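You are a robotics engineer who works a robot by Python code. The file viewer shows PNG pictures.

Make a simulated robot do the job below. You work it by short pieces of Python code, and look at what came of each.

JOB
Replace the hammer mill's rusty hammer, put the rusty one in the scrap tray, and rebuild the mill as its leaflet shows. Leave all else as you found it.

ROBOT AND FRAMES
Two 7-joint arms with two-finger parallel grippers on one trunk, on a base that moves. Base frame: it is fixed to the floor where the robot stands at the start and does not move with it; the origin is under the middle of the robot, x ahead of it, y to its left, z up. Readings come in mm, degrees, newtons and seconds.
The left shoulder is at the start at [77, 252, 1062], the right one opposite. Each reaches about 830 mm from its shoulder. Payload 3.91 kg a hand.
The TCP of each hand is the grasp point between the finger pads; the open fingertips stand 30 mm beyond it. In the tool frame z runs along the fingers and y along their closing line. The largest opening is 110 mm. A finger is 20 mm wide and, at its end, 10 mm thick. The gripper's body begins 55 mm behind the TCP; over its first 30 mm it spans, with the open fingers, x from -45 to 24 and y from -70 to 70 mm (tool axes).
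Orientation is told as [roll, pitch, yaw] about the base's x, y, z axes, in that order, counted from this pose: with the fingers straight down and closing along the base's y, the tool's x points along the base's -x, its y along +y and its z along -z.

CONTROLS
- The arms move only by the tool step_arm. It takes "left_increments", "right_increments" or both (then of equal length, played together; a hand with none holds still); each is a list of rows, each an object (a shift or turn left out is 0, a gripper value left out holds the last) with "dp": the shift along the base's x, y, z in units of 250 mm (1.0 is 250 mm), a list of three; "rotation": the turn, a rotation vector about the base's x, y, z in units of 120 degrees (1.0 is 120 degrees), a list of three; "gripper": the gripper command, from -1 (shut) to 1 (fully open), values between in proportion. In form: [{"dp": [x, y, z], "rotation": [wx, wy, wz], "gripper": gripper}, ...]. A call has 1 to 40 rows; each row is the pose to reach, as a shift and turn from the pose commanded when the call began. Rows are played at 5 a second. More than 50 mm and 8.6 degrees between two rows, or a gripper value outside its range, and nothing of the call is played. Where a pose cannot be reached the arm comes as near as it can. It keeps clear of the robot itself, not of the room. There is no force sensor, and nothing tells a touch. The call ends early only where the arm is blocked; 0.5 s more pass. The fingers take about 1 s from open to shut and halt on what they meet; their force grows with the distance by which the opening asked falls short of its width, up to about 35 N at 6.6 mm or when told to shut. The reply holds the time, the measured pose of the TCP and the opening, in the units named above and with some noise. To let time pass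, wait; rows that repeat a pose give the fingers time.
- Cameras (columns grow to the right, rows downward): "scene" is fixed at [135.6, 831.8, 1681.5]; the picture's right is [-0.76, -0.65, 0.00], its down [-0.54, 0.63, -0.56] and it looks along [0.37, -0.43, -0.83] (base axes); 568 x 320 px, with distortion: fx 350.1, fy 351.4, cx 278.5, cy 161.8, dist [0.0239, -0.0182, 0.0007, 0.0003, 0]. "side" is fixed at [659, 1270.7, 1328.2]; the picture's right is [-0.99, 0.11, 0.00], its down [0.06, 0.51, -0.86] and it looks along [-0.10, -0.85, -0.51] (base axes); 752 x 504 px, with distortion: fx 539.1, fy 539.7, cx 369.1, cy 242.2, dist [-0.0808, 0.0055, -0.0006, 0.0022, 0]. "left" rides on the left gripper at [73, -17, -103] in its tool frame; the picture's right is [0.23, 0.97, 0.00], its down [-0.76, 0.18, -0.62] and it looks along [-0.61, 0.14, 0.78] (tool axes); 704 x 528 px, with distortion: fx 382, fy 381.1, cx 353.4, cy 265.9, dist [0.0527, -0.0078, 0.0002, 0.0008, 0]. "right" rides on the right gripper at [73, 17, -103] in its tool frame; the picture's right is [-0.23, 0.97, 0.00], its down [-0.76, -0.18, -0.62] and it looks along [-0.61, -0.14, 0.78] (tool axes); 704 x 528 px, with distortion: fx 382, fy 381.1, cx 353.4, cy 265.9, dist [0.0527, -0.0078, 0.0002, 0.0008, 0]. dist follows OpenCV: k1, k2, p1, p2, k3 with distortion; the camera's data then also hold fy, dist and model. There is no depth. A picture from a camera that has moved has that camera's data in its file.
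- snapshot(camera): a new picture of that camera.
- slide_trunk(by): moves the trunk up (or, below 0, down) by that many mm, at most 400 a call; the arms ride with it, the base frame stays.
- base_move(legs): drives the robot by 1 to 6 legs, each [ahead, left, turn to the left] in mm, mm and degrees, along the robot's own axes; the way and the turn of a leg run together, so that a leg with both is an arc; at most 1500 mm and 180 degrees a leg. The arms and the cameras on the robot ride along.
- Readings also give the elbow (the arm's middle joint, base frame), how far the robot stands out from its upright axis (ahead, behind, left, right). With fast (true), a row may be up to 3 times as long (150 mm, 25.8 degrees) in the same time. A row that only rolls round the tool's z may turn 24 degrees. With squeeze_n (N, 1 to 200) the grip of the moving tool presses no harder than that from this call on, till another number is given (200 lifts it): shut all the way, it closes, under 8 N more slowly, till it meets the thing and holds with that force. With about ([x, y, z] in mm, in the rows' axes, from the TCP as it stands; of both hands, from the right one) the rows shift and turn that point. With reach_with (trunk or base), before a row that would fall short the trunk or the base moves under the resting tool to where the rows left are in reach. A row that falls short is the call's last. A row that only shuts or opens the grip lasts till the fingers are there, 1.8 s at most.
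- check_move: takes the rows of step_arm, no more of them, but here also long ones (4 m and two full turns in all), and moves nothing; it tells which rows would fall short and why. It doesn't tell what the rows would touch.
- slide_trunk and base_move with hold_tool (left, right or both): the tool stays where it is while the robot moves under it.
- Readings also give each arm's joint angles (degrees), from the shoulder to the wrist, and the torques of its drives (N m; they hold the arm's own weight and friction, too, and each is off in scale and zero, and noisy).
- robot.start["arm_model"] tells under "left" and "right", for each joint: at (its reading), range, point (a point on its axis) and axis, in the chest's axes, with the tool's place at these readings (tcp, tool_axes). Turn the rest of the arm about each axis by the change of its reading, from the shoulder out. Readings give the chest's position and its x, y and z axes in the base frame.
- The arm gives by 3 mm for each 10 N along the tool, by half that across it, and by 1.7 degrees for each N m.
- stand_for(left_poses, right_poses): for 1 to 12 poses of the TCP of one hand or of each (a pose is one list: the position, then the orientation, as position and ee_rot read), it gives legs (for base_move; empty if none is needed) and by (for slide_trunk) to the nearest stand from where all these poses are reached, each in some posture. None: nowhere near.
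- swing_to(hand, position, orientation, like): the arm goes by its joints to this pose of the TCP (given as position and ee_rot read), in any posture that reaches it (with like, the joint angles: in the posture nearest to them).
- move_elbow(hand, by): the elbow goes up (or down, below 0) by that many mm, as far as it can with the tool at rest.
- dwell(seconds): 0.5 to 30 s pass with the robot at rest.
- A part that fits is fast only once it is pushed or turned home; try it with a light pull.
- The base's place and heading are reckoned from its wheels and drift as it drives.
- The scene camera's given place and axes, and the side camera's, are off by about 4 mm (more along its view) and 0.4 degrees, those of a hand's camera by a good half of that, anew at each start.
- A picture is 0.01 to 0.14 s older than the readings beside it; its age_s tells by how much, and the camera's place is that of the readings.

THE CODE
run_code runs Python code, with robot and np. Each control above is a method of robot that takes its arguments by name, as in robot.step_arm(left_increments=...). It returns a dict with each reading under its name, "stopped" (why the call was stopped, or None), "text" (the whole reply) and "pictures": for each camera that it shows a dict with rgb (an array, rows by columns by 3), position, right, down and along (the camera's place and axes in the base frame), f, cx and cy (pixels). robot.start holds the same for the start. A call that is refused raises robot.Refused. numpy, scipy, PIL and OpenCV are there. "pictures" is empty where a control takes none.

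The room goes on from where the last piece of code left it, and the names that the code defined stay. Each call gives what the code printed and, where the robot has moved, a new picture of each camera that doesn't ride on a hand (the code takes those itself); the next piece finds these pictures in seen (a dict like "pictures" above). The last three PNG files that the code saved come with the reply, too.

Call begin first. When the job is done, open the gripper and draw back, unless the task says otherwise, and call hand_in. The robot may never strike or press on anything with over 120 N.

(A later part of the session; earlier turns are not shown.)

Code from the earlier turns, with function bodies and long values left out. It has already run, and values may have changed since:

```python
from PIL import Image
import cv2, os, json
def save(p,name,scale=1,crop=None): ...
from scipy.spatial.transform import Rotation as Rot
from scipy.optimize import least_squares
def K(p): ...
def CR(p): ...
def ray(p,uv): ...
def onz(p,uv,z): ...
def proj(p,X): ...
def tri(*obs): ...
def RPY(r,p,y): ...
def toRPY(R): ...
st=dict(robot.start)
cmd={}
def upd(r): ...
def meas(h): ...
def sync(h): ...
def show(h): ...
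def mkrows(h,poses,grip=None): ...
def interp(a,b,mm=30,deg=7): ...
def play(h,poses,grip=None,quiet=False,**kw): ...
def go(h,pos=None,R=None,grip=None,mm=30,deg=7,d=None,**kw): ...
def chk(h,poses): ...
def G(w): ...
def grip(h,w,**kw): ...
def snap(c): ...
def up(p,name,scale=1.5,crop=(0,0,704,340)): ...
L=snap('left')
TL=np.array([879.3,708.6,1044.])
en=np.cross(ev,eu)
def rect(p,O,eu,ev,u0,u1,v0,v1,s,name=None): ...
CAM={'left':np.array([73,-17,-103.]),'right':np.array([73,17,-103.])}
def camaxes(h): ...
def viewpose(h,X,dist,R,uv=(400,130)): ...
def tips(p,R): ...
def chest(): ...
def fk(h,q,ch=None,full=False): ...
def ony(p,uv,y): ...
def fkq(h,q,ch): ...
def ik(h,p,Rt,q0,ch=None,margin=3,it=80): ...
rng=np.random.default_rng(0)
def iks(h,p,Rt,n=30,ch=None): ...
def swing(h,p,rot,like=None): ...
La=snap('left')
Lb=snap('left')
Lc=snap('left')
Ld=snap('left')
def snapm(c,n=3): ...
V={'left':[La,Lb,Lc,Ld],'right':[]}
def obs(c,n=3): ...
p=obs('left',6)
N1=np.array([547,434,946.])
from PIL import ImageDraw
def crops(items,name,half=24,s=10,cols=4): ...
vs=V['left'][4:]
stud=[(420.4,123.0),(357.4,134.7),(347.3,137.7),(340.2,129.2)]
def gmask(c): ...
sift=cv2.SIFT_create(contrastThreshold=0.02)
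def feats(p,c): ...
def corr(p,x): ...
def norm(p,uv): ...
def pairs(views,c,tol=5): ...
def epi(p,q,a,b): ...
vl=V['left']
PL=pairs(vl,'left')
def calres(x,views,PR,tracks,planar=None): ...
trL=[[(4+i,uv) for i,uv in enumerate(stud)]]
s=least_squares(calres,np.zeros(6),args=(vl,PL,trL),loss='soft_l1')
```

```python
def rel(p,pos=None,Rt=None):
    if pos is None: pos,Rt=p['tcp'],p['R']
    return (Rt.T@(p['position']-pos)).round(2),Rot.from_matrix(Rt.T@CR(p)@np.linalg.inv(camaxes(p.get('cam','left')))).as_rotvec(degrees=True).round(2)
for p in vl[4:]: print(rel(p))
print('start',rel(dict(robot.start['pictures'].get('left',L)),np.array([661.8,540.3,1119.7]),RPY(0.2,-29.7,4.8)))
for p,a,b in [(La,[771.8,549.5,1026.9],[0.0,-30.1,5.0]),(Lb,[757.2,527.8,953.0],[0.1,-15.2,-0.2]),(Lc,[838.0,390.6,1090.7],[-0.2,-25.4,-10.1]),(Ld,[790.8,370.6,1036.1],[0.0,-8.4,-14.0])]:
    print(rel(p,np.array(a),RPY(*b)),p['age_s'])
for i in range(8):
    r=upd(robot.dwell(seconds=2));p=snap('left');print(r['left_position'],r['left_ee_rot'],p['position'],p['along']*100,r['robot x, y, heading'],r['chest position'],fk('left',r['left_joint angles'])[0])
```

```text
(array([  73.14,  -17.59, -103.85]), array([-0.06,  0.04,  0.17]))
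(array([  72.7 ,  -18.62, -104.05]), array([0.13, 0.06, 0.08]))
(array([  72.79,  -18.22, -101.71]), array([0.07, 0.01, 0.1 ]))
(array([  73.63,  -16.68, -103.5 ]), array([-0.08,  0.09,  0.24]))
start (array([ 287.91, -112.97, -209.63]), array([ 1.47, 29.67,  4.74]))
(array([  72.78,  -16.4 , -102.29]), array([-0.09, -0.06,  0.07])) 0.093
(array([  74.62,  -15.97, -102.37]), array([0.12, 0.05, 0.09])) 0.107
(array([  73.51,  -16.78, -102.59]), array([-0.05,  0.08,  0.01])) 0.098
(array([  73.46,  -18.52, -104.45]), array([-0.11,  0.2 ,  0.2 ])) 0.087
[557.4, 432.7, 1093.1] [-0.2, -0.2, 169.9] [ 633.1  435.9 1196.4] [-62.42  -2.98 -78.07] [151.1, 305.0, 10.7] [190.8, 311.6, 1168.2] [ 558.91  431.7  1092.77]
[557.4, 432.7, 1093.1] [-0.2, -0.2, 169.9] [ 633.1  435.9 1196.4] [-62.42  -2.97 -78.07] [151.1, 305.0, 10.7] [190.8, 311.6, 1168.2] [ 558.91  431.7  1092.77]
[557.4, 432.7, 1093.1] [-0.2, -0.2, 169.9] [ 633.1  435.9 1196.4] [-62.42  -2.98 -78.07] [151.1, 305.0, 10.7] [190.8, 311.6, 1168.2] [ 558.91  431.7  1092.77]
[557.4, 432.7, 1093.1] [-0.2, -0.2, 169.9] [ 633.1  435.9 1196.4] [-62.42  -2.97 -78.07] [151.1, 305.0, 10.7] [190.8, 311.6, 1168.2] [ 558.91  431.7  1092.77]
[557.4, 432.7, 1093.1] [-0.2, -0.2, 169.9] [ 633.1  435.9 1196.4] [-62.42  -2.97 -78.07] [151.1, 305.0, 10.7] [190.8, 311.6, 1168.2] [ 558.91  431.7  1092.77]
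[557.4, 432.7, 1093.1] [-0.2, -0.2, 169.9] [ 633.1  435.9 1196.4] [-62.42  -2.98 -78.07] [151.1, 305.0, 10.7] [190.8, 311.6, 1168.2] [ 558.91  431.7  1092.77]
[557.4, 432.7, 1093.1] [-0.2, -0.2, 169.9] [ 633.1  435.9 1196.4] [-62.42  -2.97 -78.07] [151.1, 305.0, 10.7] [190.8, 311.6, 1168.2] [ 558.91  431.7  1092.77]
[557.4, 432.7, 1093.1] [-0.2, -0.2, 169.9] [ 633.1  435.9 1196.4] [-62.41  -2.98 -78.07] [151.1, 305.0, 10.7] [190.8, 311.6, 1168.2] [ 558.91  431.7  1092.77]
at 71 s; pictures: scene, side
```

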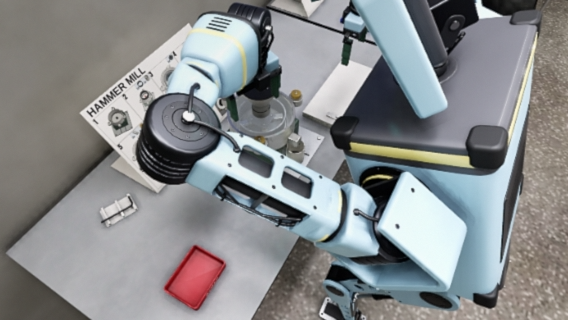

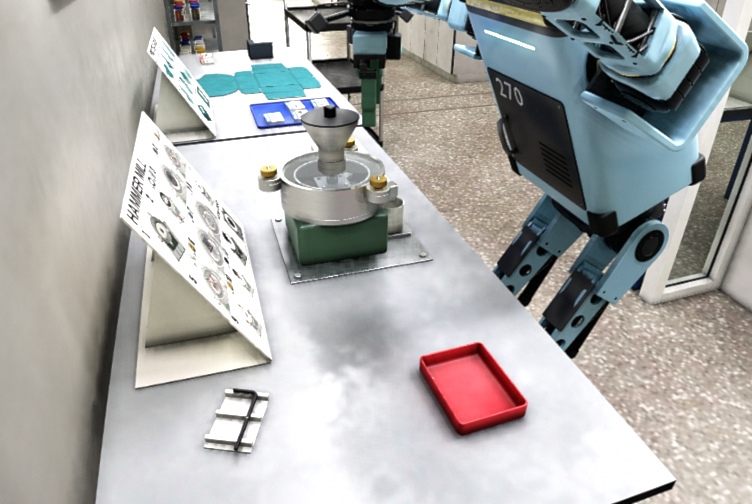

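```python
for p,a,b in [(La,[771.8,549.5,1026.9],[0.0,-30.1,5.0]),(Lb,[757.2,527.8,953.0],[0.1,-15.2,-0.2]),(Lc,[838.0,390.6,1090.7],[-0.2,-25.4,-10.1]),(Ld,[790.8,370.6,1036.1],[0.0,-8.4,-14.0])]:
    p['tcp']=np.array(a);p['R']=RPY(*b);p['cam']='left'
def orth(M): u,s_,vt=np.linalg.svd(M);return u@vt
def mktracks(views,c,tol=6,maxn=250):
    F=[feats(p,c) for p in views];par={}
    def find(a):
        while par.setdefault(a,a)!=a: a=par[a]
        return a
    for i in range(len(views)):
        for j in range(i):
            ms=[a for a,b in cv2.BFMatcher().knnMatch(F[i][1],F[j][1],k=2) if a.distance<0.7*b.distance]
            if len(ms)<4: continue
            qi=np.array([m.queryIdx for m in ms]);ti=np.array([m.trainIdx for m in ms])
            e,X=epi(views[i],views[j],norm(views[i],F[i][0][qi]),norm(views[j],F[j][0][ti]))
            ok=(np.abs(e)<tol)&(np.abs((X-TL)@en)<25)&(X[:,2]>780)
            for a,b in zip(qi[ok],ti[ok]): par[find((i,a))]=find((j,b))
    gs={}
    for k in list(par): gs.setdefault(find(k),[]).append(k)
    T=[[(i,F[i][0][a]) for i,a in g] for g in gs.values() if len(set(i for i,a in g))==len(g) and len(g)>1]
    T.sort(key=lambda t:-len(t)-rng.random());return T[:maxn]
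def BA(views,c,tracks,sp=0.6,sa=0.1,spx=0.5,freeK=False):
    n=len(views);Mc=orth(camaxes(c))
    # prior tool pose = mean of the TCP reading and the one implied by camera data
    TP=[]
    for p in views:
        Rc=CR(p)@Mc.T;Rm=Rot.from_matrix([Rc,p['R']]).mean().as_matrix()
        TP.append(((p['position']-Rm@CAM[c]+p['tcp'])/2,Rm))
    vi=np.array([i for t in tracks for i,uv in t]);ti=np.array([k for k,t in enumerate(tracks) for _ in t])
    N=norm(views[0],[uv for t in tracks for i,uv in t])
    def cams(x):
        Mx=Mc@Rot.from_rotvec(np.radians(x[3:6])).as_matrix();P=[];C=[]
        for i,(t,Rm) in enumerate(TP):
            y=x[7+6*i:13+6*i];Rt=Rot.from_rotvec(np.radians(y[3:])).as_matrix()@Rm
            P.append(t+y[:3]+Rt@(CAM[c]+x[:3]));C.append(Rt@Mx)
        return np.array(P),np.array(C)
    def res(x,ret=False):
        P,C=cams(x);Nn=N.copy();Nn[:,:2]*=1+x[6]
        d=np.einsum('nij,nj->ni',C[vi],Nn);d/=np.linalg.norm(d,axis=1)[:,None]
        M=np.eye(3)-d[:,:,None]*d[:,None,:];A=np.zeros((len(tracks),3,3));b=np.zeros((len(tracks),3))
        np.add.at(A,ti,M);np.add.at(b,ti,np.einsum('nij,nj->ni',M,P[vi]));X=np.linalg.solve(A,b[...,None])[...,0]
        Xc=np.einsum('nji,nj->ni',C[vi],X[ti]-P[vi]);e=(Xc[:,:2]/Xc[:,2:]-Nn[:,:2])*382
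        if ret: return X,e
        y=x[7:].reshape(-1,6)
        er=e/spx;rr=np.linalg.norm(er,axis=1)[:,None]+1e-9;er=er*np.sqrt(np.log1p(rr**2/2)*2)/rr
        return np.r_[er.ravel(),x[:3]/2.,x[3:6]/0.25,x[6]/(0.02 if freeK else 1e-5),(y[:,:3]/sp).ravel(),(y[:,3:]/sa).ravel()]
    s=least_squares(res,np.zeros(7+6*n));X,e=res(s.x,True)
    print('mount',s.x[:6],'f',s.x[6],'sd',np.sqrt(np.diag(np.linalg.inv(s.jac.T@s.jac)))[:7],'px',np.median(np.linalg.norm(e,axis=1)))
    for i,p in enumerate(views):
        y=s.x[7+6*i:13+6*i];print(i,(vi==i).sum(),y,' tcp-read minus prior',p['tcp']-TP[i][0])
    return s.x,X,e
TT=mktracks(vl,'left');print(len(TT))
x,X,e=BA(vl,'left',trL+TT);print(X[0],e[:4])
x,X,e=BA(vl,'left',trL+TT,freeK=True);print(X[0],e[:4])
```

```text
250
mount [-2.33  1.48 -2.37 -0.12  0.03 -0.22] f -2.8138799151976e-08 sd [0.76 0.57 1.37 0.11 0.1  0.1  0.  ] px 0.14141415835496624
0 159 [-0.07 -0.2  -0.32  0.05  0.06 -0.02]  tcp-read minus prior [-0.26 -0.34  0.21]
1 138 [ 0.43  0.89 -0.14 -0.05 -0.06  0.12]  tcp-read minus prior [ 0.71 -0.44  0.54]
2 90 [-0.58 -0.04 -0.13  0.04  0.04 -0.  ]  tcp-read minus prior [ 0.14 -0.16  0.33]
3 213 [-0.1  -0.68  0.58 -0.03  0.02 -0.03]  tcp-read minus prior [ 0.58  0.66 -0.62]
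4 18 [ 0.16 -0.05 -0.16 -0.02 -0.01 -0.04]  tcp-read minus prior [ 0.14  0.3  -0.42]
5 16 [ 0.55  0.26  0.25  0.02 -0.06  0.  ]  tcp-read minus prior [-0.76  0.48 -0.5 ]
6 3 [-0.6  -0.26 -0.01 -0.    0.04  0.03]  tcp-read minus prior [-0.59 -0.33  0.65]
7 1 [ 0.21  0.08 -0.07  0.   -0.01 -0.  ]  tcp-read minus prior [-0.31  0.18 -0.23]
[546.09 439.97 957.34] [[ 0.09 -0.05]
 [-0.15  0.2 ]
 [ 0.34 -0.06]
 [-0.05 -0.12]]
mount [-1.22  1.19 -2.97 -0.13  0.02 -0.21] f -0.00554702737321457 sd [1.16 0.61 1.45 0.11 0.1  0.1  0.  ] px 0.1419874726549223
0 159 [-0.15 -0.22 -0.32  0.05  0.05 -0.01]  tcp-read minus prior [-0.26 -0.34  0.21]
1 138 [ 0.5   0.87 -0.2  -0.05 -0.06  0.12]  tcp-read minus prior [ 0.71 -0.44  0.54]
2 90 [-0.64 -0.03 -0.2   0.04  0.04 -0.01]  tcp-read minus prior [ 0.14 -0.16  0.33]
3 213 [-0.09 -0.66  0.58 -0.04  0.04 -0.05]  tcp-read minus prior [ 0.58  0.66 -0.62]
4 18 [ 0.17 -0.06 -0.07 -0.   -0.02 -0.02]  tcp-read minus prior [ 0.14  0.3  -0.42]
5 16 [ 0.54  0.26  0.33  0.01 -0.07 -0.03]  tcp-read minus prior [-0.76  0.48 -0.5 ]
6 3 [-0.6  -0.24 -0.04 -0.    0.05  0.03]  tcp-read minus prior [-0.59 -0.33  0.65]
7 1 [ 0.25  0.07 -0.09  0.   -0.02 -0.  ]  tcp-read minus prior [-0.31  0.18 -0.23]
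[546.15 440.04 956.13] [[-0.01 -0.03]
 [-0.03  0.25]
 [ 0.3  -0.07]
 [-0.04 -0.14]]
at 71 s; pictures: none, as the robot has not moved
```

```python
def fix(p,c=None):
    c=c or p['cam'];x=XM[c];Mc=orth(camaxes(c))
    Rc=CR(p)@Mc.T;Rm=Rot.from_matrix([Rc,p['R']]).mean().as_matrix()
    t=(p['position']-Rm@CAM[c]+p['tcp'])/2
    q=dict(p);q['position']=t+Rm@(CAM[c]+x[:3]);C=Rm@Mc@Rot.from_rotvec(np.radians(x[3:6])).as_matrix()
    q['right'],q['down'],q['along']=C.T;q['t']=t;q['Rt']=Rm;return q
XM={'left':np.array([-2.33,1.48,-2.37,-0.12,0.03,-0.22]),'right':np.zeros(6)}
def obs(c,n=2):
    upd(robot.dwell(seconds=0.5))
    ps=[robot.snapshot(camera=c)['pictures'][c] for i in range(n)]
    p=dict(ps[-1]);p['rgb']=np.mean([q['rgb'].astype(np.float32) for q in ps],0).round().astype(np.uint8)
    p['cam']=c;p['tcp'],p['R']=meas(c);p['cmd']=cmd[c];p['w']=st[c+'_width'];return p
def swing(h,p,rot,like=None):
    rot=list(toRPY(rot)) if np.ndim(rot)==2 else list(rot)
    kw={} if like is None else {'like':[float(x) for x in like]}
    r=upd(robot.swing_to(hand=h,position=[float(x) for x in p],orientation=[float(x) for x in rot],**kw));cmd[h]=(np.array(p,float),RPY(*rot));show(h);return r
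cmd['left']=(cmd['left'][0]+np.array([1.0,-0.8,2.3]),cmd['left'][1])
go('left',(560,620,1090),(0,0,90),deg=8)
go('left',(680,780,980),(0,-10,20),deg=8)
go('left',(760,790,900),(0,-10,20))
k1=obs('left');up(k1,'l.png',2)
```

```text
left pos [560.8, 620.4, 1090.7] rot [-0.2, 0.0, 89.8] w 110.0 q [136.0, 48.8, -97.1, 109.0, -73.6, 94.2, -41.2] stopped None t 74.0
left pos [679.4, 778.7, 979.8] rot [-0.3, -10.2, 19.7] w 110.0 q [120.1, 49.7, -99.4, 79.8, -91.6, 77.9, -140.6] stopped None t 76.3
left pos [758.6, 790.3, 899.5] rot [-0.3, -10.2, 19.8] w 110.0 q [109.7, 31.9, -97.9, 46.1, -89.5, 70.7, -155.9] stopped None t 77.6
at 78 s; pictures: scene, side, l.png
```

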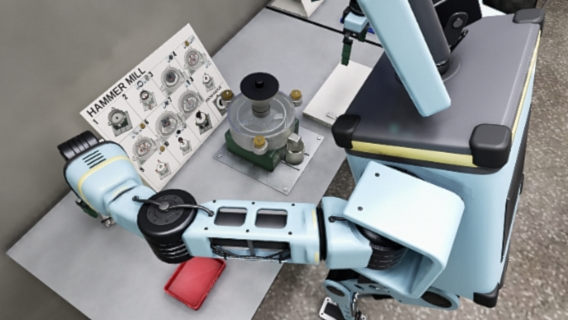

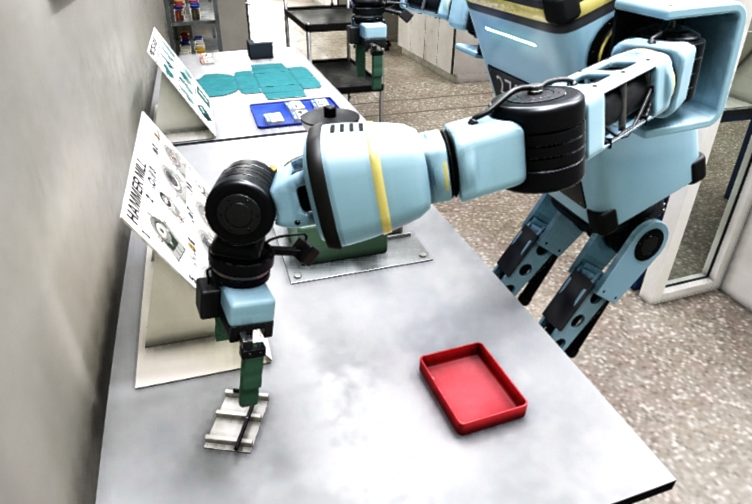

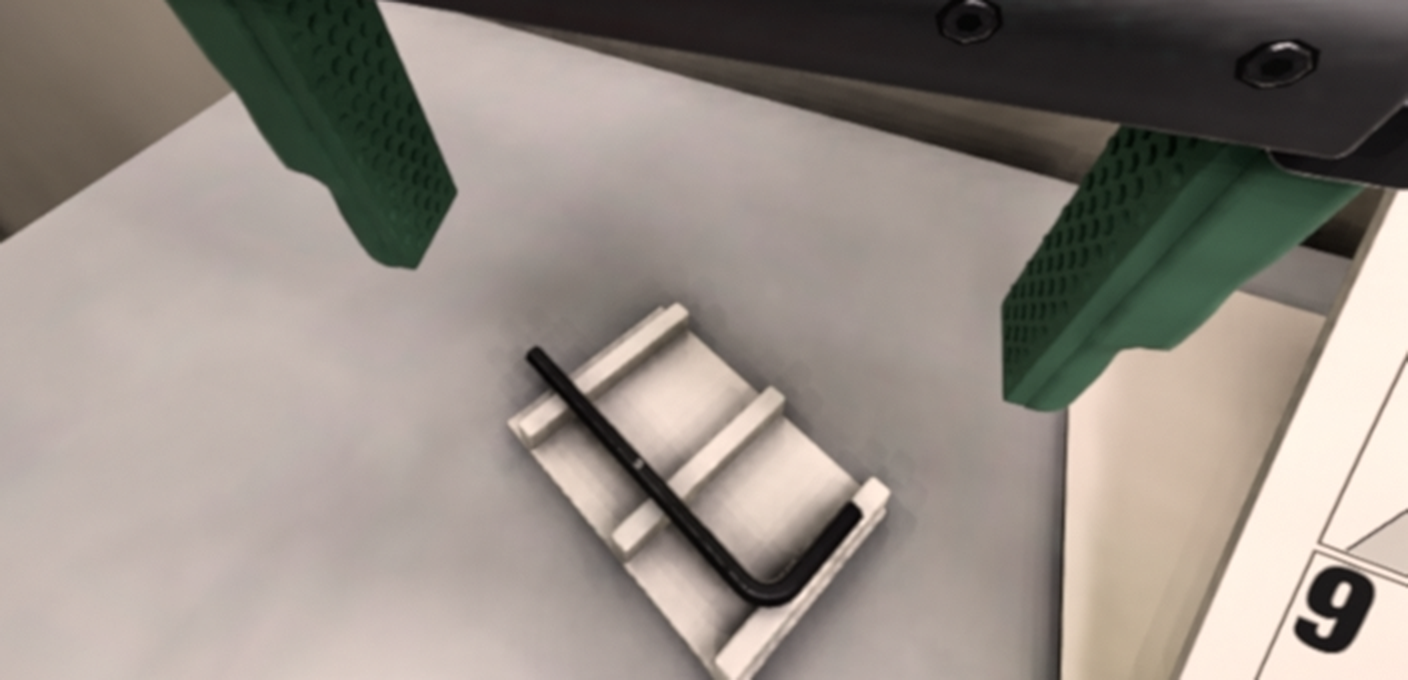

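```python
go('left',(600,780,1000),(0,0,30))
vr=[]
N3=np.array([581.,243,950])
go('right',(540,120,1090),(0,0,10.7))
for yaw,pos in [(10.7,(575,235,1090)),(-50,None),(-110,None),(-170,None)]:
    Rm=RPY(0,0,yaw)
    if pos is None: pos=N3+Rm@np.array([10,0,0]);pos[2]=1090
    if yaw!=10.7: print(ik('right',pos,Rm,st['right_joint angles']))
    if not go('right',pos,Rm,deg=8): break
    vr.append(obs('right'))
save(np.vstack([v['rgb'][:340] for v in vr]),'r.png',1.2)
```

```text
left pos [598.4, 780.4, 999.5] rot [-0.3, -0.4, 30.0] w 110.0 q [125.0, 58.9, -99.9, 91.6, -84.7, 88.6, -128.8] stopped None t 79.9
right pos [541.2, 119.1, 1088.0] rot [0.0, -0.1, 10.9] w 110.1 q [124.3, 62.2, -77.7, 132.6, -71.7, 102.1, -107.1] stopped None t 81.0
right pos [576.8, 234.7, 1088.5] rot [-0.1, -0.1, 10.9] w 110.1 q [124.7, 39.7, -81.1, 118.4, -75.2, 99.7, -99.4] stopped None t 82.6
(array([129.28,  37.4 , -86.1 , 117.09, -73.19,  96.04, -38.11]), 0.0)
right pos [575.5, 250.9, 1087.7] rot [-0.2, 0.0, -49.9] w 110.1 q [130.4, 37.1, -87.4, 116.6, -72.8, 95.3, -38.6] stopped None t 85.0
(array([135.23,  36.96, -92.97, 115.11, -70.79,  91.66,  18.86]), 0.0)
right pos [586.4, 253.1, 1089.1] rot [-0.3, 0.0, -110.1] w 110.1 q [135.2, 36.8, -92.6, 114.5, -70.6, 92.1, 18.7] stopped None t 87.6
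(array([140.6 ,  37.6 , -98.92, 114.39, -68.39,  88.29,  75.71]), 0.0)
right pos [592.1, 243.9, 1086.4] rot [0.0, -0.2, -170.2] w 110.1 q [141.7, 37.6, -99.9, 114.4, -67.8, 87.7, 75.4] stopped None t 90.0
at 90 s; pictures: scene, side, r.png
```

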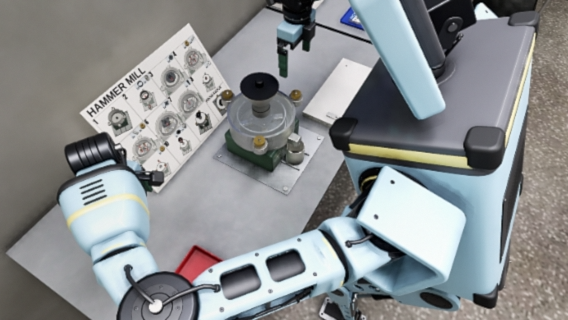

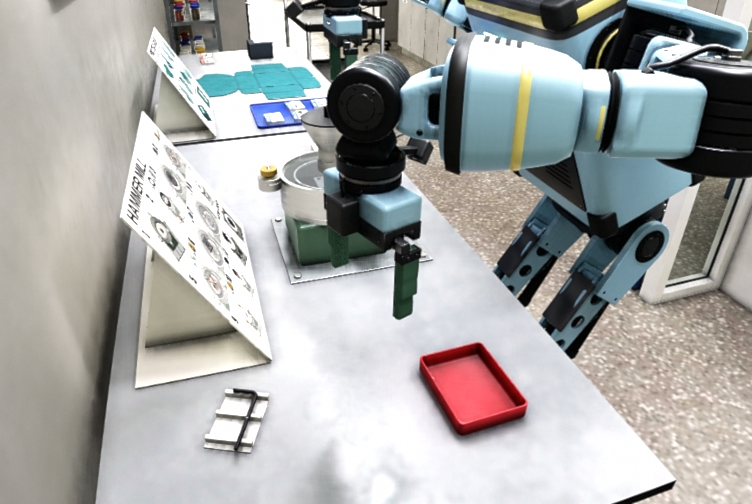

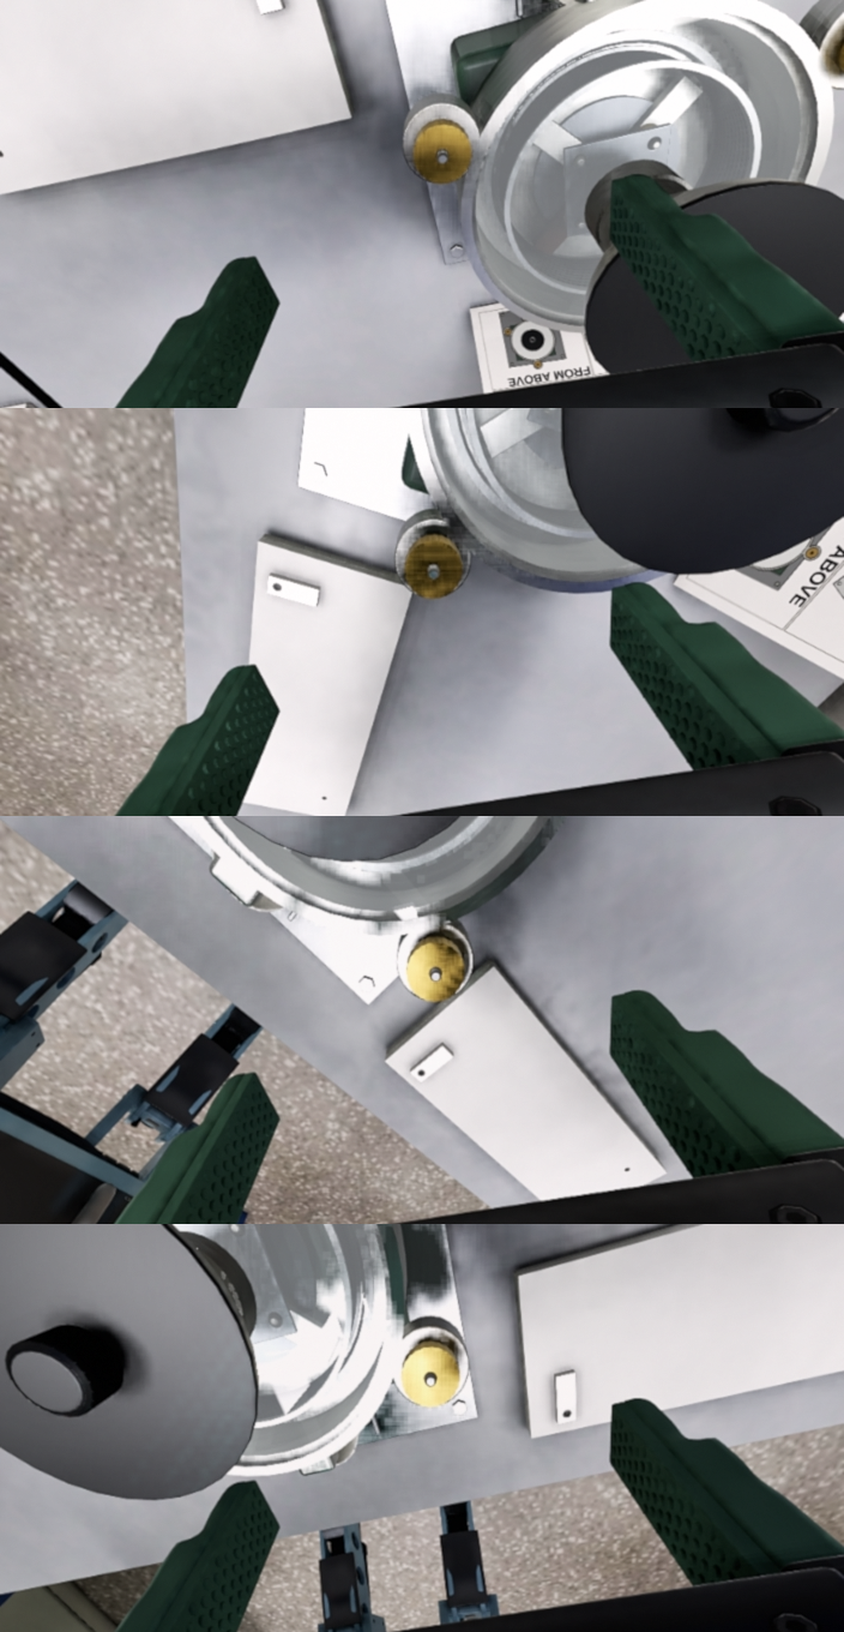

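```python
def blob(p,uv,r=9,dark=True,it=3):
    g=cv2.cvtColor(p['rgb'],cv2.COLOR_RGB2GRAY).astype(float);u,v=uv
    if not dark: g=255-g
    for k in range(it):
        U,Vv=np.meshgrid(np.arange(704),np.arange(528));m=(U-u)**2+(Vv-v)**2<r*r
        lo,hi=np.percentile(g[m],2),np.percentile(g[m],90);w=np.clip(((lo*0.3+hi*0.7)-g)/((hi-lo)*0.4),0,1)*m
        u,v=(w*U).sum()/w.sum(),(w*Vv).sum()/w.sum()
    return np.array([u,v])
hs=[(1,(276/1.2,587/1.2-340)),(2,(421/1.2,1073/1.2-680)),(3,(566/1.2,1413/1.2-1020))]
hs=[(i,blob(vr[i],uv,6)) for i,uv in hs]
H,e=tri(*[(vr[i],uv) for i,uv in hs]);print(H,e)
sync('right')
go('right',(540,110,1060),(0,0,-200),deg=8)
for rot,z in [((0,0,-200),850),((0,0,-240),850),((0,0,-150),1000),((0,0,-90),1000),((0,0,-40),850),((0,0,10),850),((0,-25,10),900),((20,10,10),900)]:
    Rm=RPY(*rot);pos=H-Rm[:,2]*(z-H[2])+Rm@np.array([5,0,0])
    if z>cmd['right'][0][2]+60: go('right',d=(0,0,z-cmd['right'][0][2]))
    if z<cmd['right'][0][2]-60: go('right',pos+(0,0,cmd['right'][0][2]-z),Rm,deg=8)
    if not go('right',pos,Rm,deg=8): break
    vr.append(obs('right'))
crops([(p,proj(p,H)) for p in vr[4:]],'c.png',30,5)
```

```text
[500.9 127.4 813.5] [0.3, 0.3, 0.4]
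right pos [541.4, 110.9, 1062.4] rot [-0.2, 0.2, 159.7] w 110.1 q [144.5, 64.4, -104.4, 134.8, -72.1, 90.4, 99.9] stopped None t 91.9
right pos [506.5, 125.1, 1064.2] rot [0.0, 0.5, 159.8] w 110.1 q [145.3, 62.8, -102.5, 140.7, -69.8, 89.2, 107.3] stopped None t 92.6
right pos [505.0, 125.6, 854.5] rot [0.1, 0.4, 159.9] w 110.1 q [117.1, 58.2, -121.5, 138.5, -111.8, 70.2, 114.7] stopped None t 94.5
right pos [503.6, 122.8, 851.9] rot [0.1, 0.3, 119.7] w 110.1 q [114.5, 59.8, -118.3, 139.1, -112.1, 72.3, 154.1] stopped None t 96.4
right pos [504.2, 122.7, 1002.1] rot [0.0, 0.3, 119.8] w 110.1 q [129.8, 64.3, -103.2, 143.5, -84.5, 85.6, 149.3] stopped None t 98.7
right pos [505.9, 130.4, 1002.7] rot [0.0, 0.3, -150.2] w 110.1 q [126.3, 63.0, -100.0, 142.9, -85.1, 86.3, 60.3] stopped None t 101.4
right pos [500.2, 131.3, 1002.6] rot [0.2, 0.3, -90.1] w 110.1 q [127.2, 62.5, -99.9, 143.9, -84.4, 86.2, 1.6] stopped None t 103.9
right pos [499.1, 132.5, 1003.2] rot [-0.2, 0.2, -40.3] w 110.1 q [122.1, 62.6, -97.1, 143.5, -85.8, 87.4, -48.4] stopped None t 106.3
right pos [497.6, 130.6, 852.6] rot [-0.3, 0.2, -40.3] w 110.1 q [101.7, 59.5, -109.4, 137.4, -115.0, 75.3, -46.7] stopped None t 107.6
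right pos [495.9, 126.6, 853.5] rot [-0.2, 0.0, 10.2] w 110.1 q [106.8, 59.1, -115.7, 137.7, -115.2, 72.4, -96.0] stopped None t 109.9
!! clock: 111.0
left_position: [598.3, 781.8, 999.0]
left_ee_rot: [-0.2, -0.4, 29.9]
left_width: 110.0
left_joint angles: [120.0, 58.1, -99.2, 90.1, -85.9, 86.9, -129.4]
left_joint torques: [15.41, -2.97, 7.2, -0.74, 0.11, 0.07, -0.32]
left_elbow: [299.2, 860.3, 1201.1]
right_position: [487.2, 124.9, 862.8]
right_ee_rot: [0.1, -6.4, 9.9]
right_width: 110.1
right_joint angles: [106.2, 61.2, -116.1, 143.5, -124.3, 74.0, -90.4]
right_joint torques: [7.32, 1.58, 6.48, 3.0, -0.16, 0.02, -0.03]
right_elbow: [480.5, -171.7, 1146.5]
right hand out of reach, approached as far as the arm can: row 2 (row 2: err 38.286288942675235 18.600386775531177
at 111 s; pictures: scene, side, c.png
```

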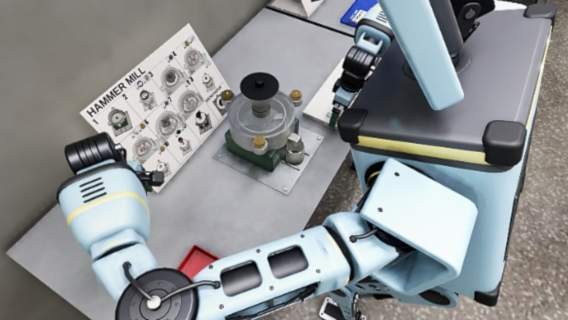

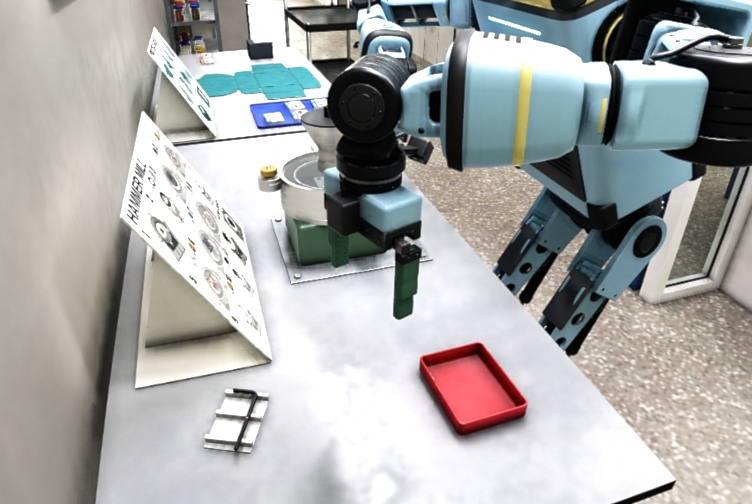

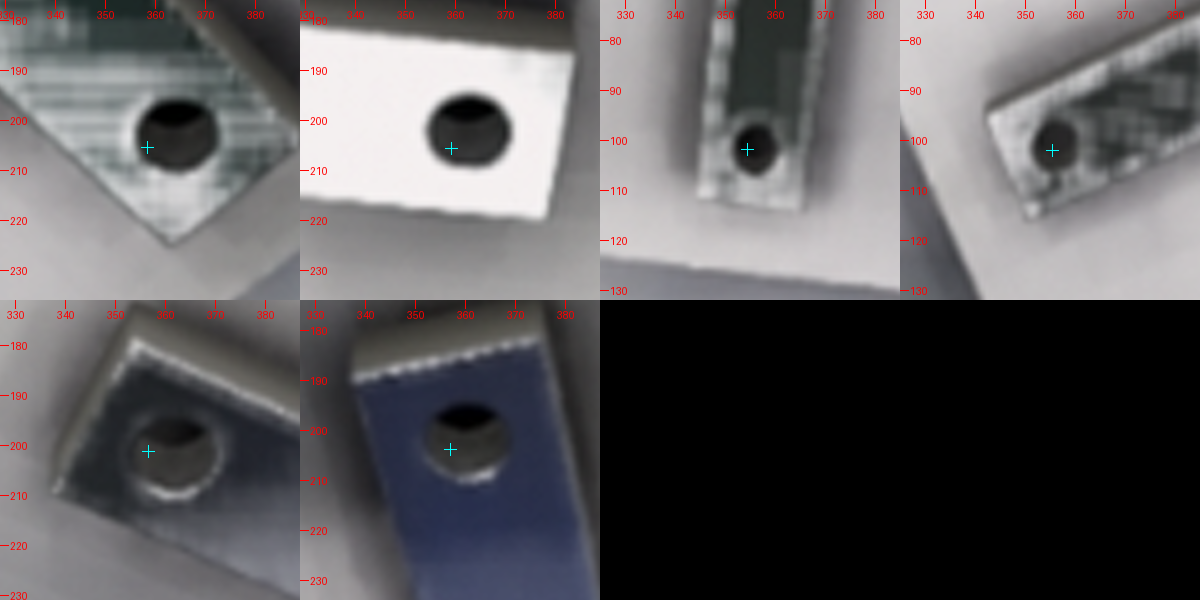

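```python
go('right',(520,110,950),(0,0,10))
hs+= [(4+i,np.array(uv)) for i,uv in enumerate([(364.4,203.0),(362.8,202.1),(356.0,101.7),(355.9,100.9),(361.8,202.0),(360.3,201.9)])]
for rot,dist in [((-25,15,10),130),((-20,10,-100),160)]:
    Rm=RPY(*rot);pos=H-Rm[:,2]*dist;print(pos,ik('right',pos,Rm,st['right_joint angles']))
Rm=RPY(25,12,10);pos=H-Rm[:,2]*130;print(pos,ik('right',pos,Rm,st['right_joint angles']))
if go('right',pos,Rm): vr.append(obs('right'))
s3=[(442/1.2,158/1.2),(433/1.2,573/1.2-340),(436/1.2,975/1.2-680),(431/1.2,1380/1.2-1020)]
crops(list(zip(vr[:4],s3))+[(vr[-1],proj(vr[-1],H))],'c.png',20,7,5)
```

```text
right pos [520.7, 110.7, 950.5] rot [0.1, -0.1, 9.8] w 110.1 q [122.5, 65.8, -108.6, 140.3, -95.0, 80.6, -104.7] stopped None t 112.4
[521.39 186.8  927.31] (array([ 118.63,   30.36, -111.57,  119.96,  -81.21,   96.87,  -94.44]), 0.0)
[550.26  92.19 961.57] (array([ 122.62,   70.52, -108.36,  122.81,  -69.68,   78.14,  -23.15]), 0.0)
[534.56  77.55 928.75] (array([ 116.38,   79.49, -109.01,  125.55,  -71.38,   67.64, -137.96]), 0.0)
right pos [534.8, 76.8, 927.4] rot [25.1, 12.2, 10.1] w 110.1 q [115.7, 79.2, -109.3, 124.9, -71.3, 67.3, -138.6] stopped None t 113.6
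at 114 s; pictures: scene, side, c.png
```

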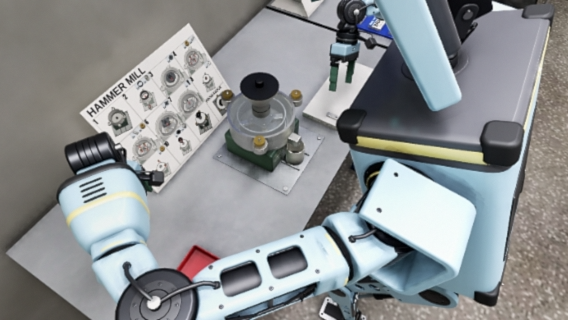

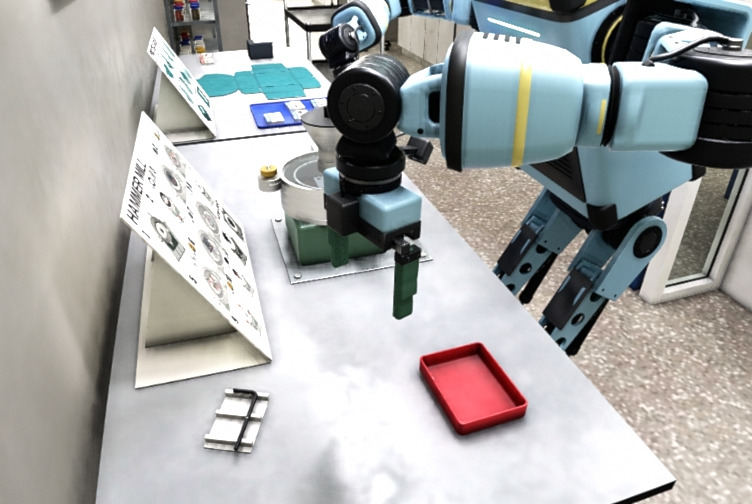

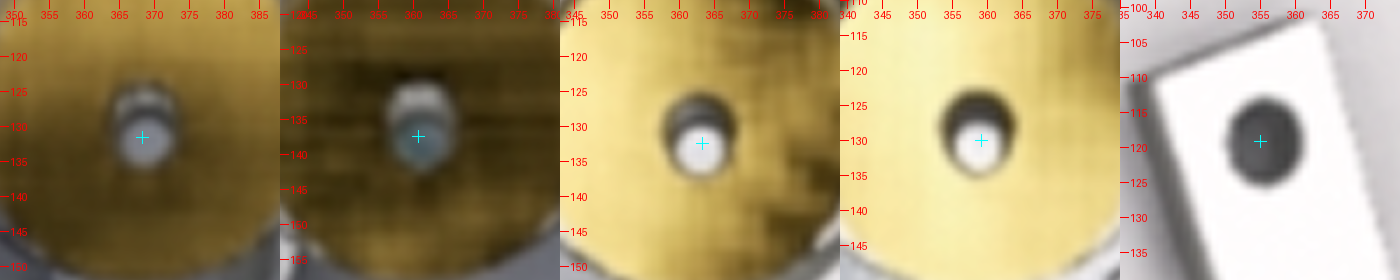

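```python
hs.append((10,np.array((355.6,119.2))))
s3=[(368.6,132.3),(361.2,138.6),(363.0,133.4),(358.6,131.0)]
bh=[(1,blob(vr[1],(324/1.2,798/1.2-340),4)),(2,blob(vr[2],(627/1.2,1169/1.2-680),4))]
x,X,e=BA(vr,'right',[hs,list(enumerate(s3)),bh]);print(X);print(e.T)
XM['right']=x[:6]
for p in vr: print(p['tcp']-p['cmd'][0], fix(p)['t']-p['cmd'][0])
```

```text
mount [ 0.39 -2.71  0.71 -0.02  0.35  0.06] f -5.210321367008581e-09 sd [0.81 0.48 1.51 0.12 0.12 0.16 0.  ] px 0.09243559658764106
0 1 [ 0.02 -0.15  0.   -0.01 -0.   -0.  ]  tcp-read minus prior [-0.11 -0.16  0.26]
1 3 [ 0.4   0.21  0.01 -0.01 -0.04  0.02]  tcp-read minus prior [-0.98 -0.26 -0.07]
2 3 [-0.06 -0.14 -0.    0.   -0.    0.01]  tcp-read minus prior [-0.04  0.56  0.85]
3 2 [ 0.12 -0.15 -0.04 -0.01 -0.02  0.01]  tcp-read minus prior [ 0.12  0.14 -0.86]
4 1 [ 0.57  0.39 -0.17  0.01 -0.01 -0.  ]  tcp-read minus prior [-0.76 -0.28  1.21]
5 1 [-0.35  0.56  0.35  0.01  0.01 -0.  ]  tcp-read minus prior [-0.33 -0.17 -0.17]
6 1 [ 0.07 -0.41  0.02 -0.04 -0.01  0.  ]  tcp-read minus prior [0.16 0.22 0.12]
7 1 [ 0.13  0.   -0.01  0.   -0.01  0.  ]  tcp-read minus prior [-0.46 -0.85  0.3 ]
8 1 [-0.72 -0.26 -0.14 -0.    0.01 -0.  ]  tcp-read minus prior [-0.23  0.35 -0.05]
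9 1 [-0.14 -0.18 -0.08 -0.    0.   -0.  ]  tcp-read minus prior [-0.08  0.07  0.81]
10 1 [-0.04  0.12  0.04  0.01  0.   -0.  ]  tcp-read minus prior [-0.37  0.03  0.34]
[[ 500.52  126.92  812.52]
 [ 585.11  242.47  956.47]
 [ 624.1  -109.11  806.71]]
[[ 0.06  0.02 -0.01 -0.21  0.08  0.18  0.01 -0.26 -0.04  0.07 -0.07  0.15 -0.04  0.05 -0.03 -0.04]
 [ 0.07 -0.01 -0.05 -0.07  0.27  0.06 -0.03 -0.12 -0.07 -0.06  0.01 -0.12  0.1   0.02  0.08 -0.09]]
[ 1.8 -0.2 -1.6] [ 1.91 -0.04 -1.86]
[ 1.03  0.14 -2.1 ] [ 2.    0.4  -2.03]
[ 2.08  0.4  -0.8 ] [ 2.12 -0.16 -1.65]
[ 1.25 -0.54 -3.7 ] [ 1.13 -0.67 -2.84]
[-0.6  -0.09  4.9 ] [0.17 0.19 3.69]
[ 0.4  -0.37  1.7 ] [ 0.73 -0.2   1.87]
[0.37 0.3  2.8 ] [0.21 0.08 2.68]
[-0.8 -1.1  2.5] [-0.34 -0.25  2.2 ]
[ 0.13 -0.21  2.9 ] [ 0.36 -0.56  2.95]
[ 0.12 -0.03  3.5 ] [ 0.21 -0.1   2.69]
[ 0.14 -0.45 -1.45] [ 0.5  -0.47 -1.78]
at 114 s; pictures: none, as the robot has not moved
```

```python
RES={'left':[],'right':[]}
def play(h,poses,grip=None,quiet=False,**kw):
    for i in range(0,len(poses),40):
        ch=poses[i:i+40]
        g=grip[i:i+40] if hasattr(grip,'__len__') else grip
        r=upd(robot.step_arm(**{h+'_increments':mkrows(h,ch,g)},**kw))
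        cmd[h]=(np.array(ch[-1][0],float),ch[-1][1])
        p,R=meas(h);dv=p-cmd[h][0];da=Rot.from_matrix(R@cmd[h][1].T).as_rotvec(degrees=True)
        if r['stopped'] or np.linalg.norm(dv)>8 or np.linalg.norm(da)>5 or 'out of reach' in r['text']:
            print('!!',r['stopped'],[l for l in r['text'].split('\n') if not l.startswith(('left_','right_','chest','trunk','robot','stands'))],'err',dv,da);show(h); sync(h);RES[h].clear(); return False
        RES[h].append(np.r_[dv,da])
    if not quiet: print(h,'pos',p,'rot',st[h+'_ee_rot'],'w',st[h+'_width'],'err',dv,da,'q',np.round(st[h+'_joint angles']).astype(int))
    return True
def trim(h,n=6):
    m=np.mean(RES[h][-n:],0);cmd[h]=(cmd[h][0]+m[:3],Rot.from_rotvec(m[3:],degrees=True).as_matrix()@cmd[h][1]);RES[h][:]=[x-m for x in RES[h]];print('trim',m)
def circ(c,r,n=90):
    a=np.linspace(0,2*np.pi,n);return np.array(c,float)+r*np.c_[np.cos(a),np.sin(a),0*a]
def overlay(p,curves,box=None,s=2,name=None,rot=False):
    box=box or (0,0,704,340);u0,v0,u1,v1=box
    M=np.array([[1/s,0,u0],[0,1/s,v0]],np.float32)
    im=cv2.warpAffine(p['rgb'],M,(int((u1-u0)*s),int((v1-v0)*s)),flags=cv2.INTER_CUBIC|cv2.WARP_INVERSE_MAP)
    cols=[(255,0,0),(0,200,0),(0,80,255),(255,0,255),(0,220,220),(255,140,0)]
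    for k,cv in enumerate(curves):
        uv=(np.atleast_2d(proj(p,cv))-(u0,v0))*s
        if len(uv)==1: cv2.drawMarker(im,tuple(int(round(a)) for a in uv[0]),cols[k%6],cv2.MARKER_CROSS,10,1)
        else: cv2.polylines(im,[np.clip(uv*16,-1e6,1e6).round().astype(np.int32)],False,cols[k%6],1,cv2.LINE_AA,4)
    if rot: im=im[::-1,::-1]
    if name: Image.fromarray(im).save(name)
    return im
N1=np.array([546.1,440.0,956.5]);N3=np.array([585.1,242.5,956.5]);ex=np.array([N1[1]-N3[1],N3[0]-N1[0],0]);ex/=np.linalg.norm(ex)
MC=(N1+N3)/2+ex*58.1;N2=MC+ex*116.2;print(MC,N2,np.degrees(np.arctan2(ex[1],ex[0])))
print('knob',tri((fix(vr[3]),(40,128)),(fix(vl[5]),(52,102))))
def at(z,c=None): c=MC if c is None else c; return np.array([c[0],c[1],z])
cv=[circ(at(1054),10),circ(at(1039),48),circ(at(940),92),circ(at(953,N1),15),circ(at(953,N3),15),circ(at(960),20)]
save(np.vstack([overlay(fix(p),cv,s=1.6) for p in (vl[4],vr[0],vr[3])]),'c.png')
```

```text
[622.6  352.51 956.5 ] [736.6  375.02 956.5 ] 11.170391153438596
knob (array([ 623.7,  351.6, 1052.3]), [1.2, 1.2])
at 114 s; pictures: c.png
```

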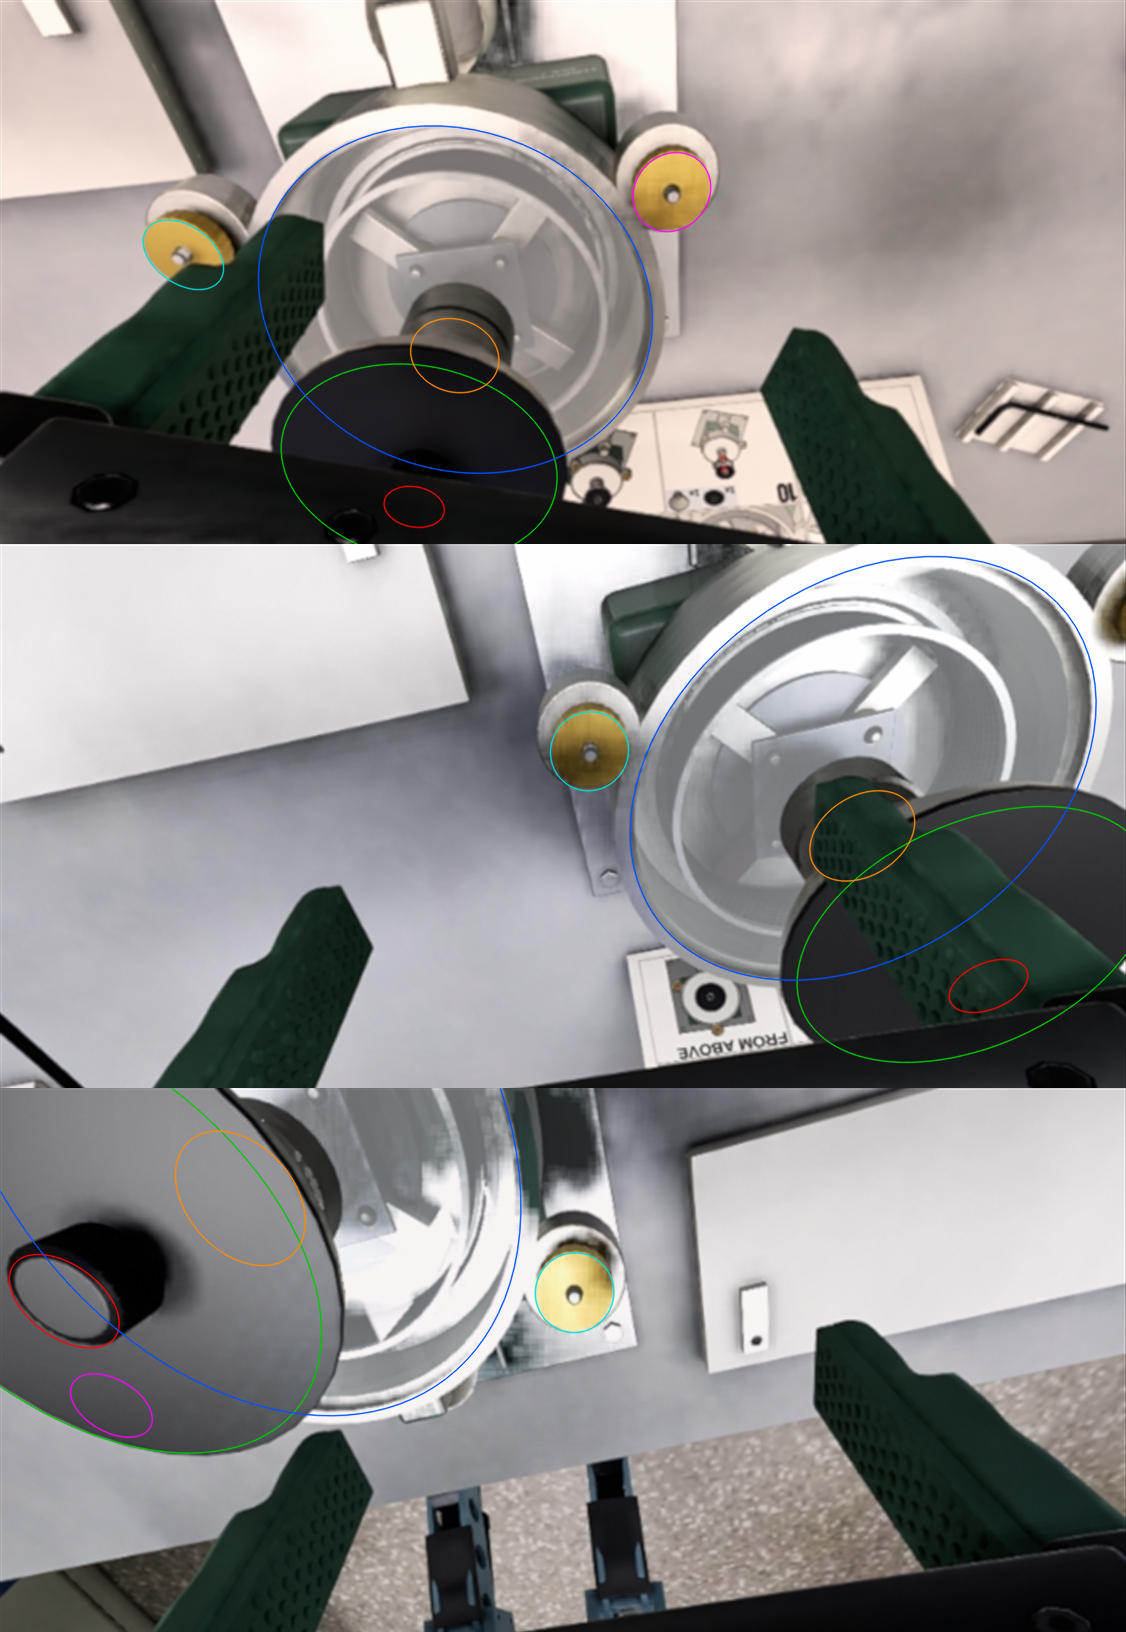

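```python
print('BL',tri((fix(vl[4]),(920/1.6,376/1.6)),(fix(vl[5]),(415/1.3,390/1.3)),(fix(vl[6]),(124/1.3,668/1.3-340))))
print('BR',tri((fix(vr[0]),(627/1.6,955/1.6-340)),(fix(Ld),(251,43.5))))
print('plate',tri((fix(vr[1]),(299/1.2,486/1.2-340)),(fix(vr[2]),(369/1.2,1004/1.2-680)),(fix(vr[3]),(478/1.2,1417/1.2-1020))))
print('board',tri((fix(vr[0]),(469/1.6,701/1.6-340)),(fix(vr[2]),(494/1.2,966/1.2-680)),(fix(vr[3]),(692/1.6,1155/1.6-680))))
go('right',(560,100,1000),(0,0,-80),deg=8)
def toolcam(c):
    x=XM[c];C=orth(camaxes(c))@Rot.from_rotvec(np.radians(x[3:6])).as_matrix()
    q={k:La[k] for k in('f','fy','cx','cy','dist')};q['position']=CAM[c]+x[:3];q['right'],q['down'],q['along']=C.T;return q
def tv(p): q=toolcam(p['cam']);q['rgb']=p['rgb'];return q
def pad(w,s): return np.array([[10,s*w/2,0],[10,s*w/2,30],[-10,s*w/2,30],[-10,s*w/2,0]])
ims=[];FR={}
for w in (110,60,30,0):
    grip('right',w);p=obs('right');FR[w]=p;ims.append(overlay(tv(p),[pad(p['w'],1),pad(p['w'],-1),[0,0,0],[0,0,30]],(170,120,570,330),2))
save(np.vstack([np.hstack(ims[:2]),np.hstack(ims[2:])]),'c.png')
```

```text
BL (array([731. , 691.2, 787. ]), [0.3, 1.1, 1.2])
BR (array([809.4, 278.1, 788. ]), [1.6, 1.6])
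plate (array([490.5, 200.3, 785.9]), [0.4, 0.7, 0.8])
board (array([604.1, 176. , 805.6]), [0.7, 0.3, 0.4])
right pos [560.2 100.9 999.2] rot [0.0, -0.2, -80.1] w 110.1 err [ 0.2  0.9 -0.8] [-0.2  -0.03 -0.1 ] q [ 124   66 -100  133  -87   87  -23]
right pos [560.  101.1 999.3] rot [0.0, -0.1, -79.9] w 110.1 err [ 0.   1.1 -0.7] [-0.1  -0.02  0.1 ] q [ 124   66 -100  133  -87   87  -23]
right pos [560.  101.1 999.2] rot [0.0, -0.1, -79.9] w 60.1 err [ 0.   1.1 -0.8] [-0.1  -0.02  0.1 ] q [ 124   66 -100  133  -87   87  -23]
right pos [560.  101.1 999.2] rot [0.0, -0.1, -79.9] w 30.0 err [ 0.   1.1 -0.8] [-0.1  -0.02  0.1 ] q [ 124   66 -100  133  -87   87  -23]
right pos [560.  101.1 999.2] rot [0.0, -0.1, -79.9] w 0.1 err [ 0.   1.1 -0.8] [-0.1  -0.02  0.1 ] q [ 124   66 -100  133  -87   87  -23]
at 122 s; pictures: scene, side, c.png
```

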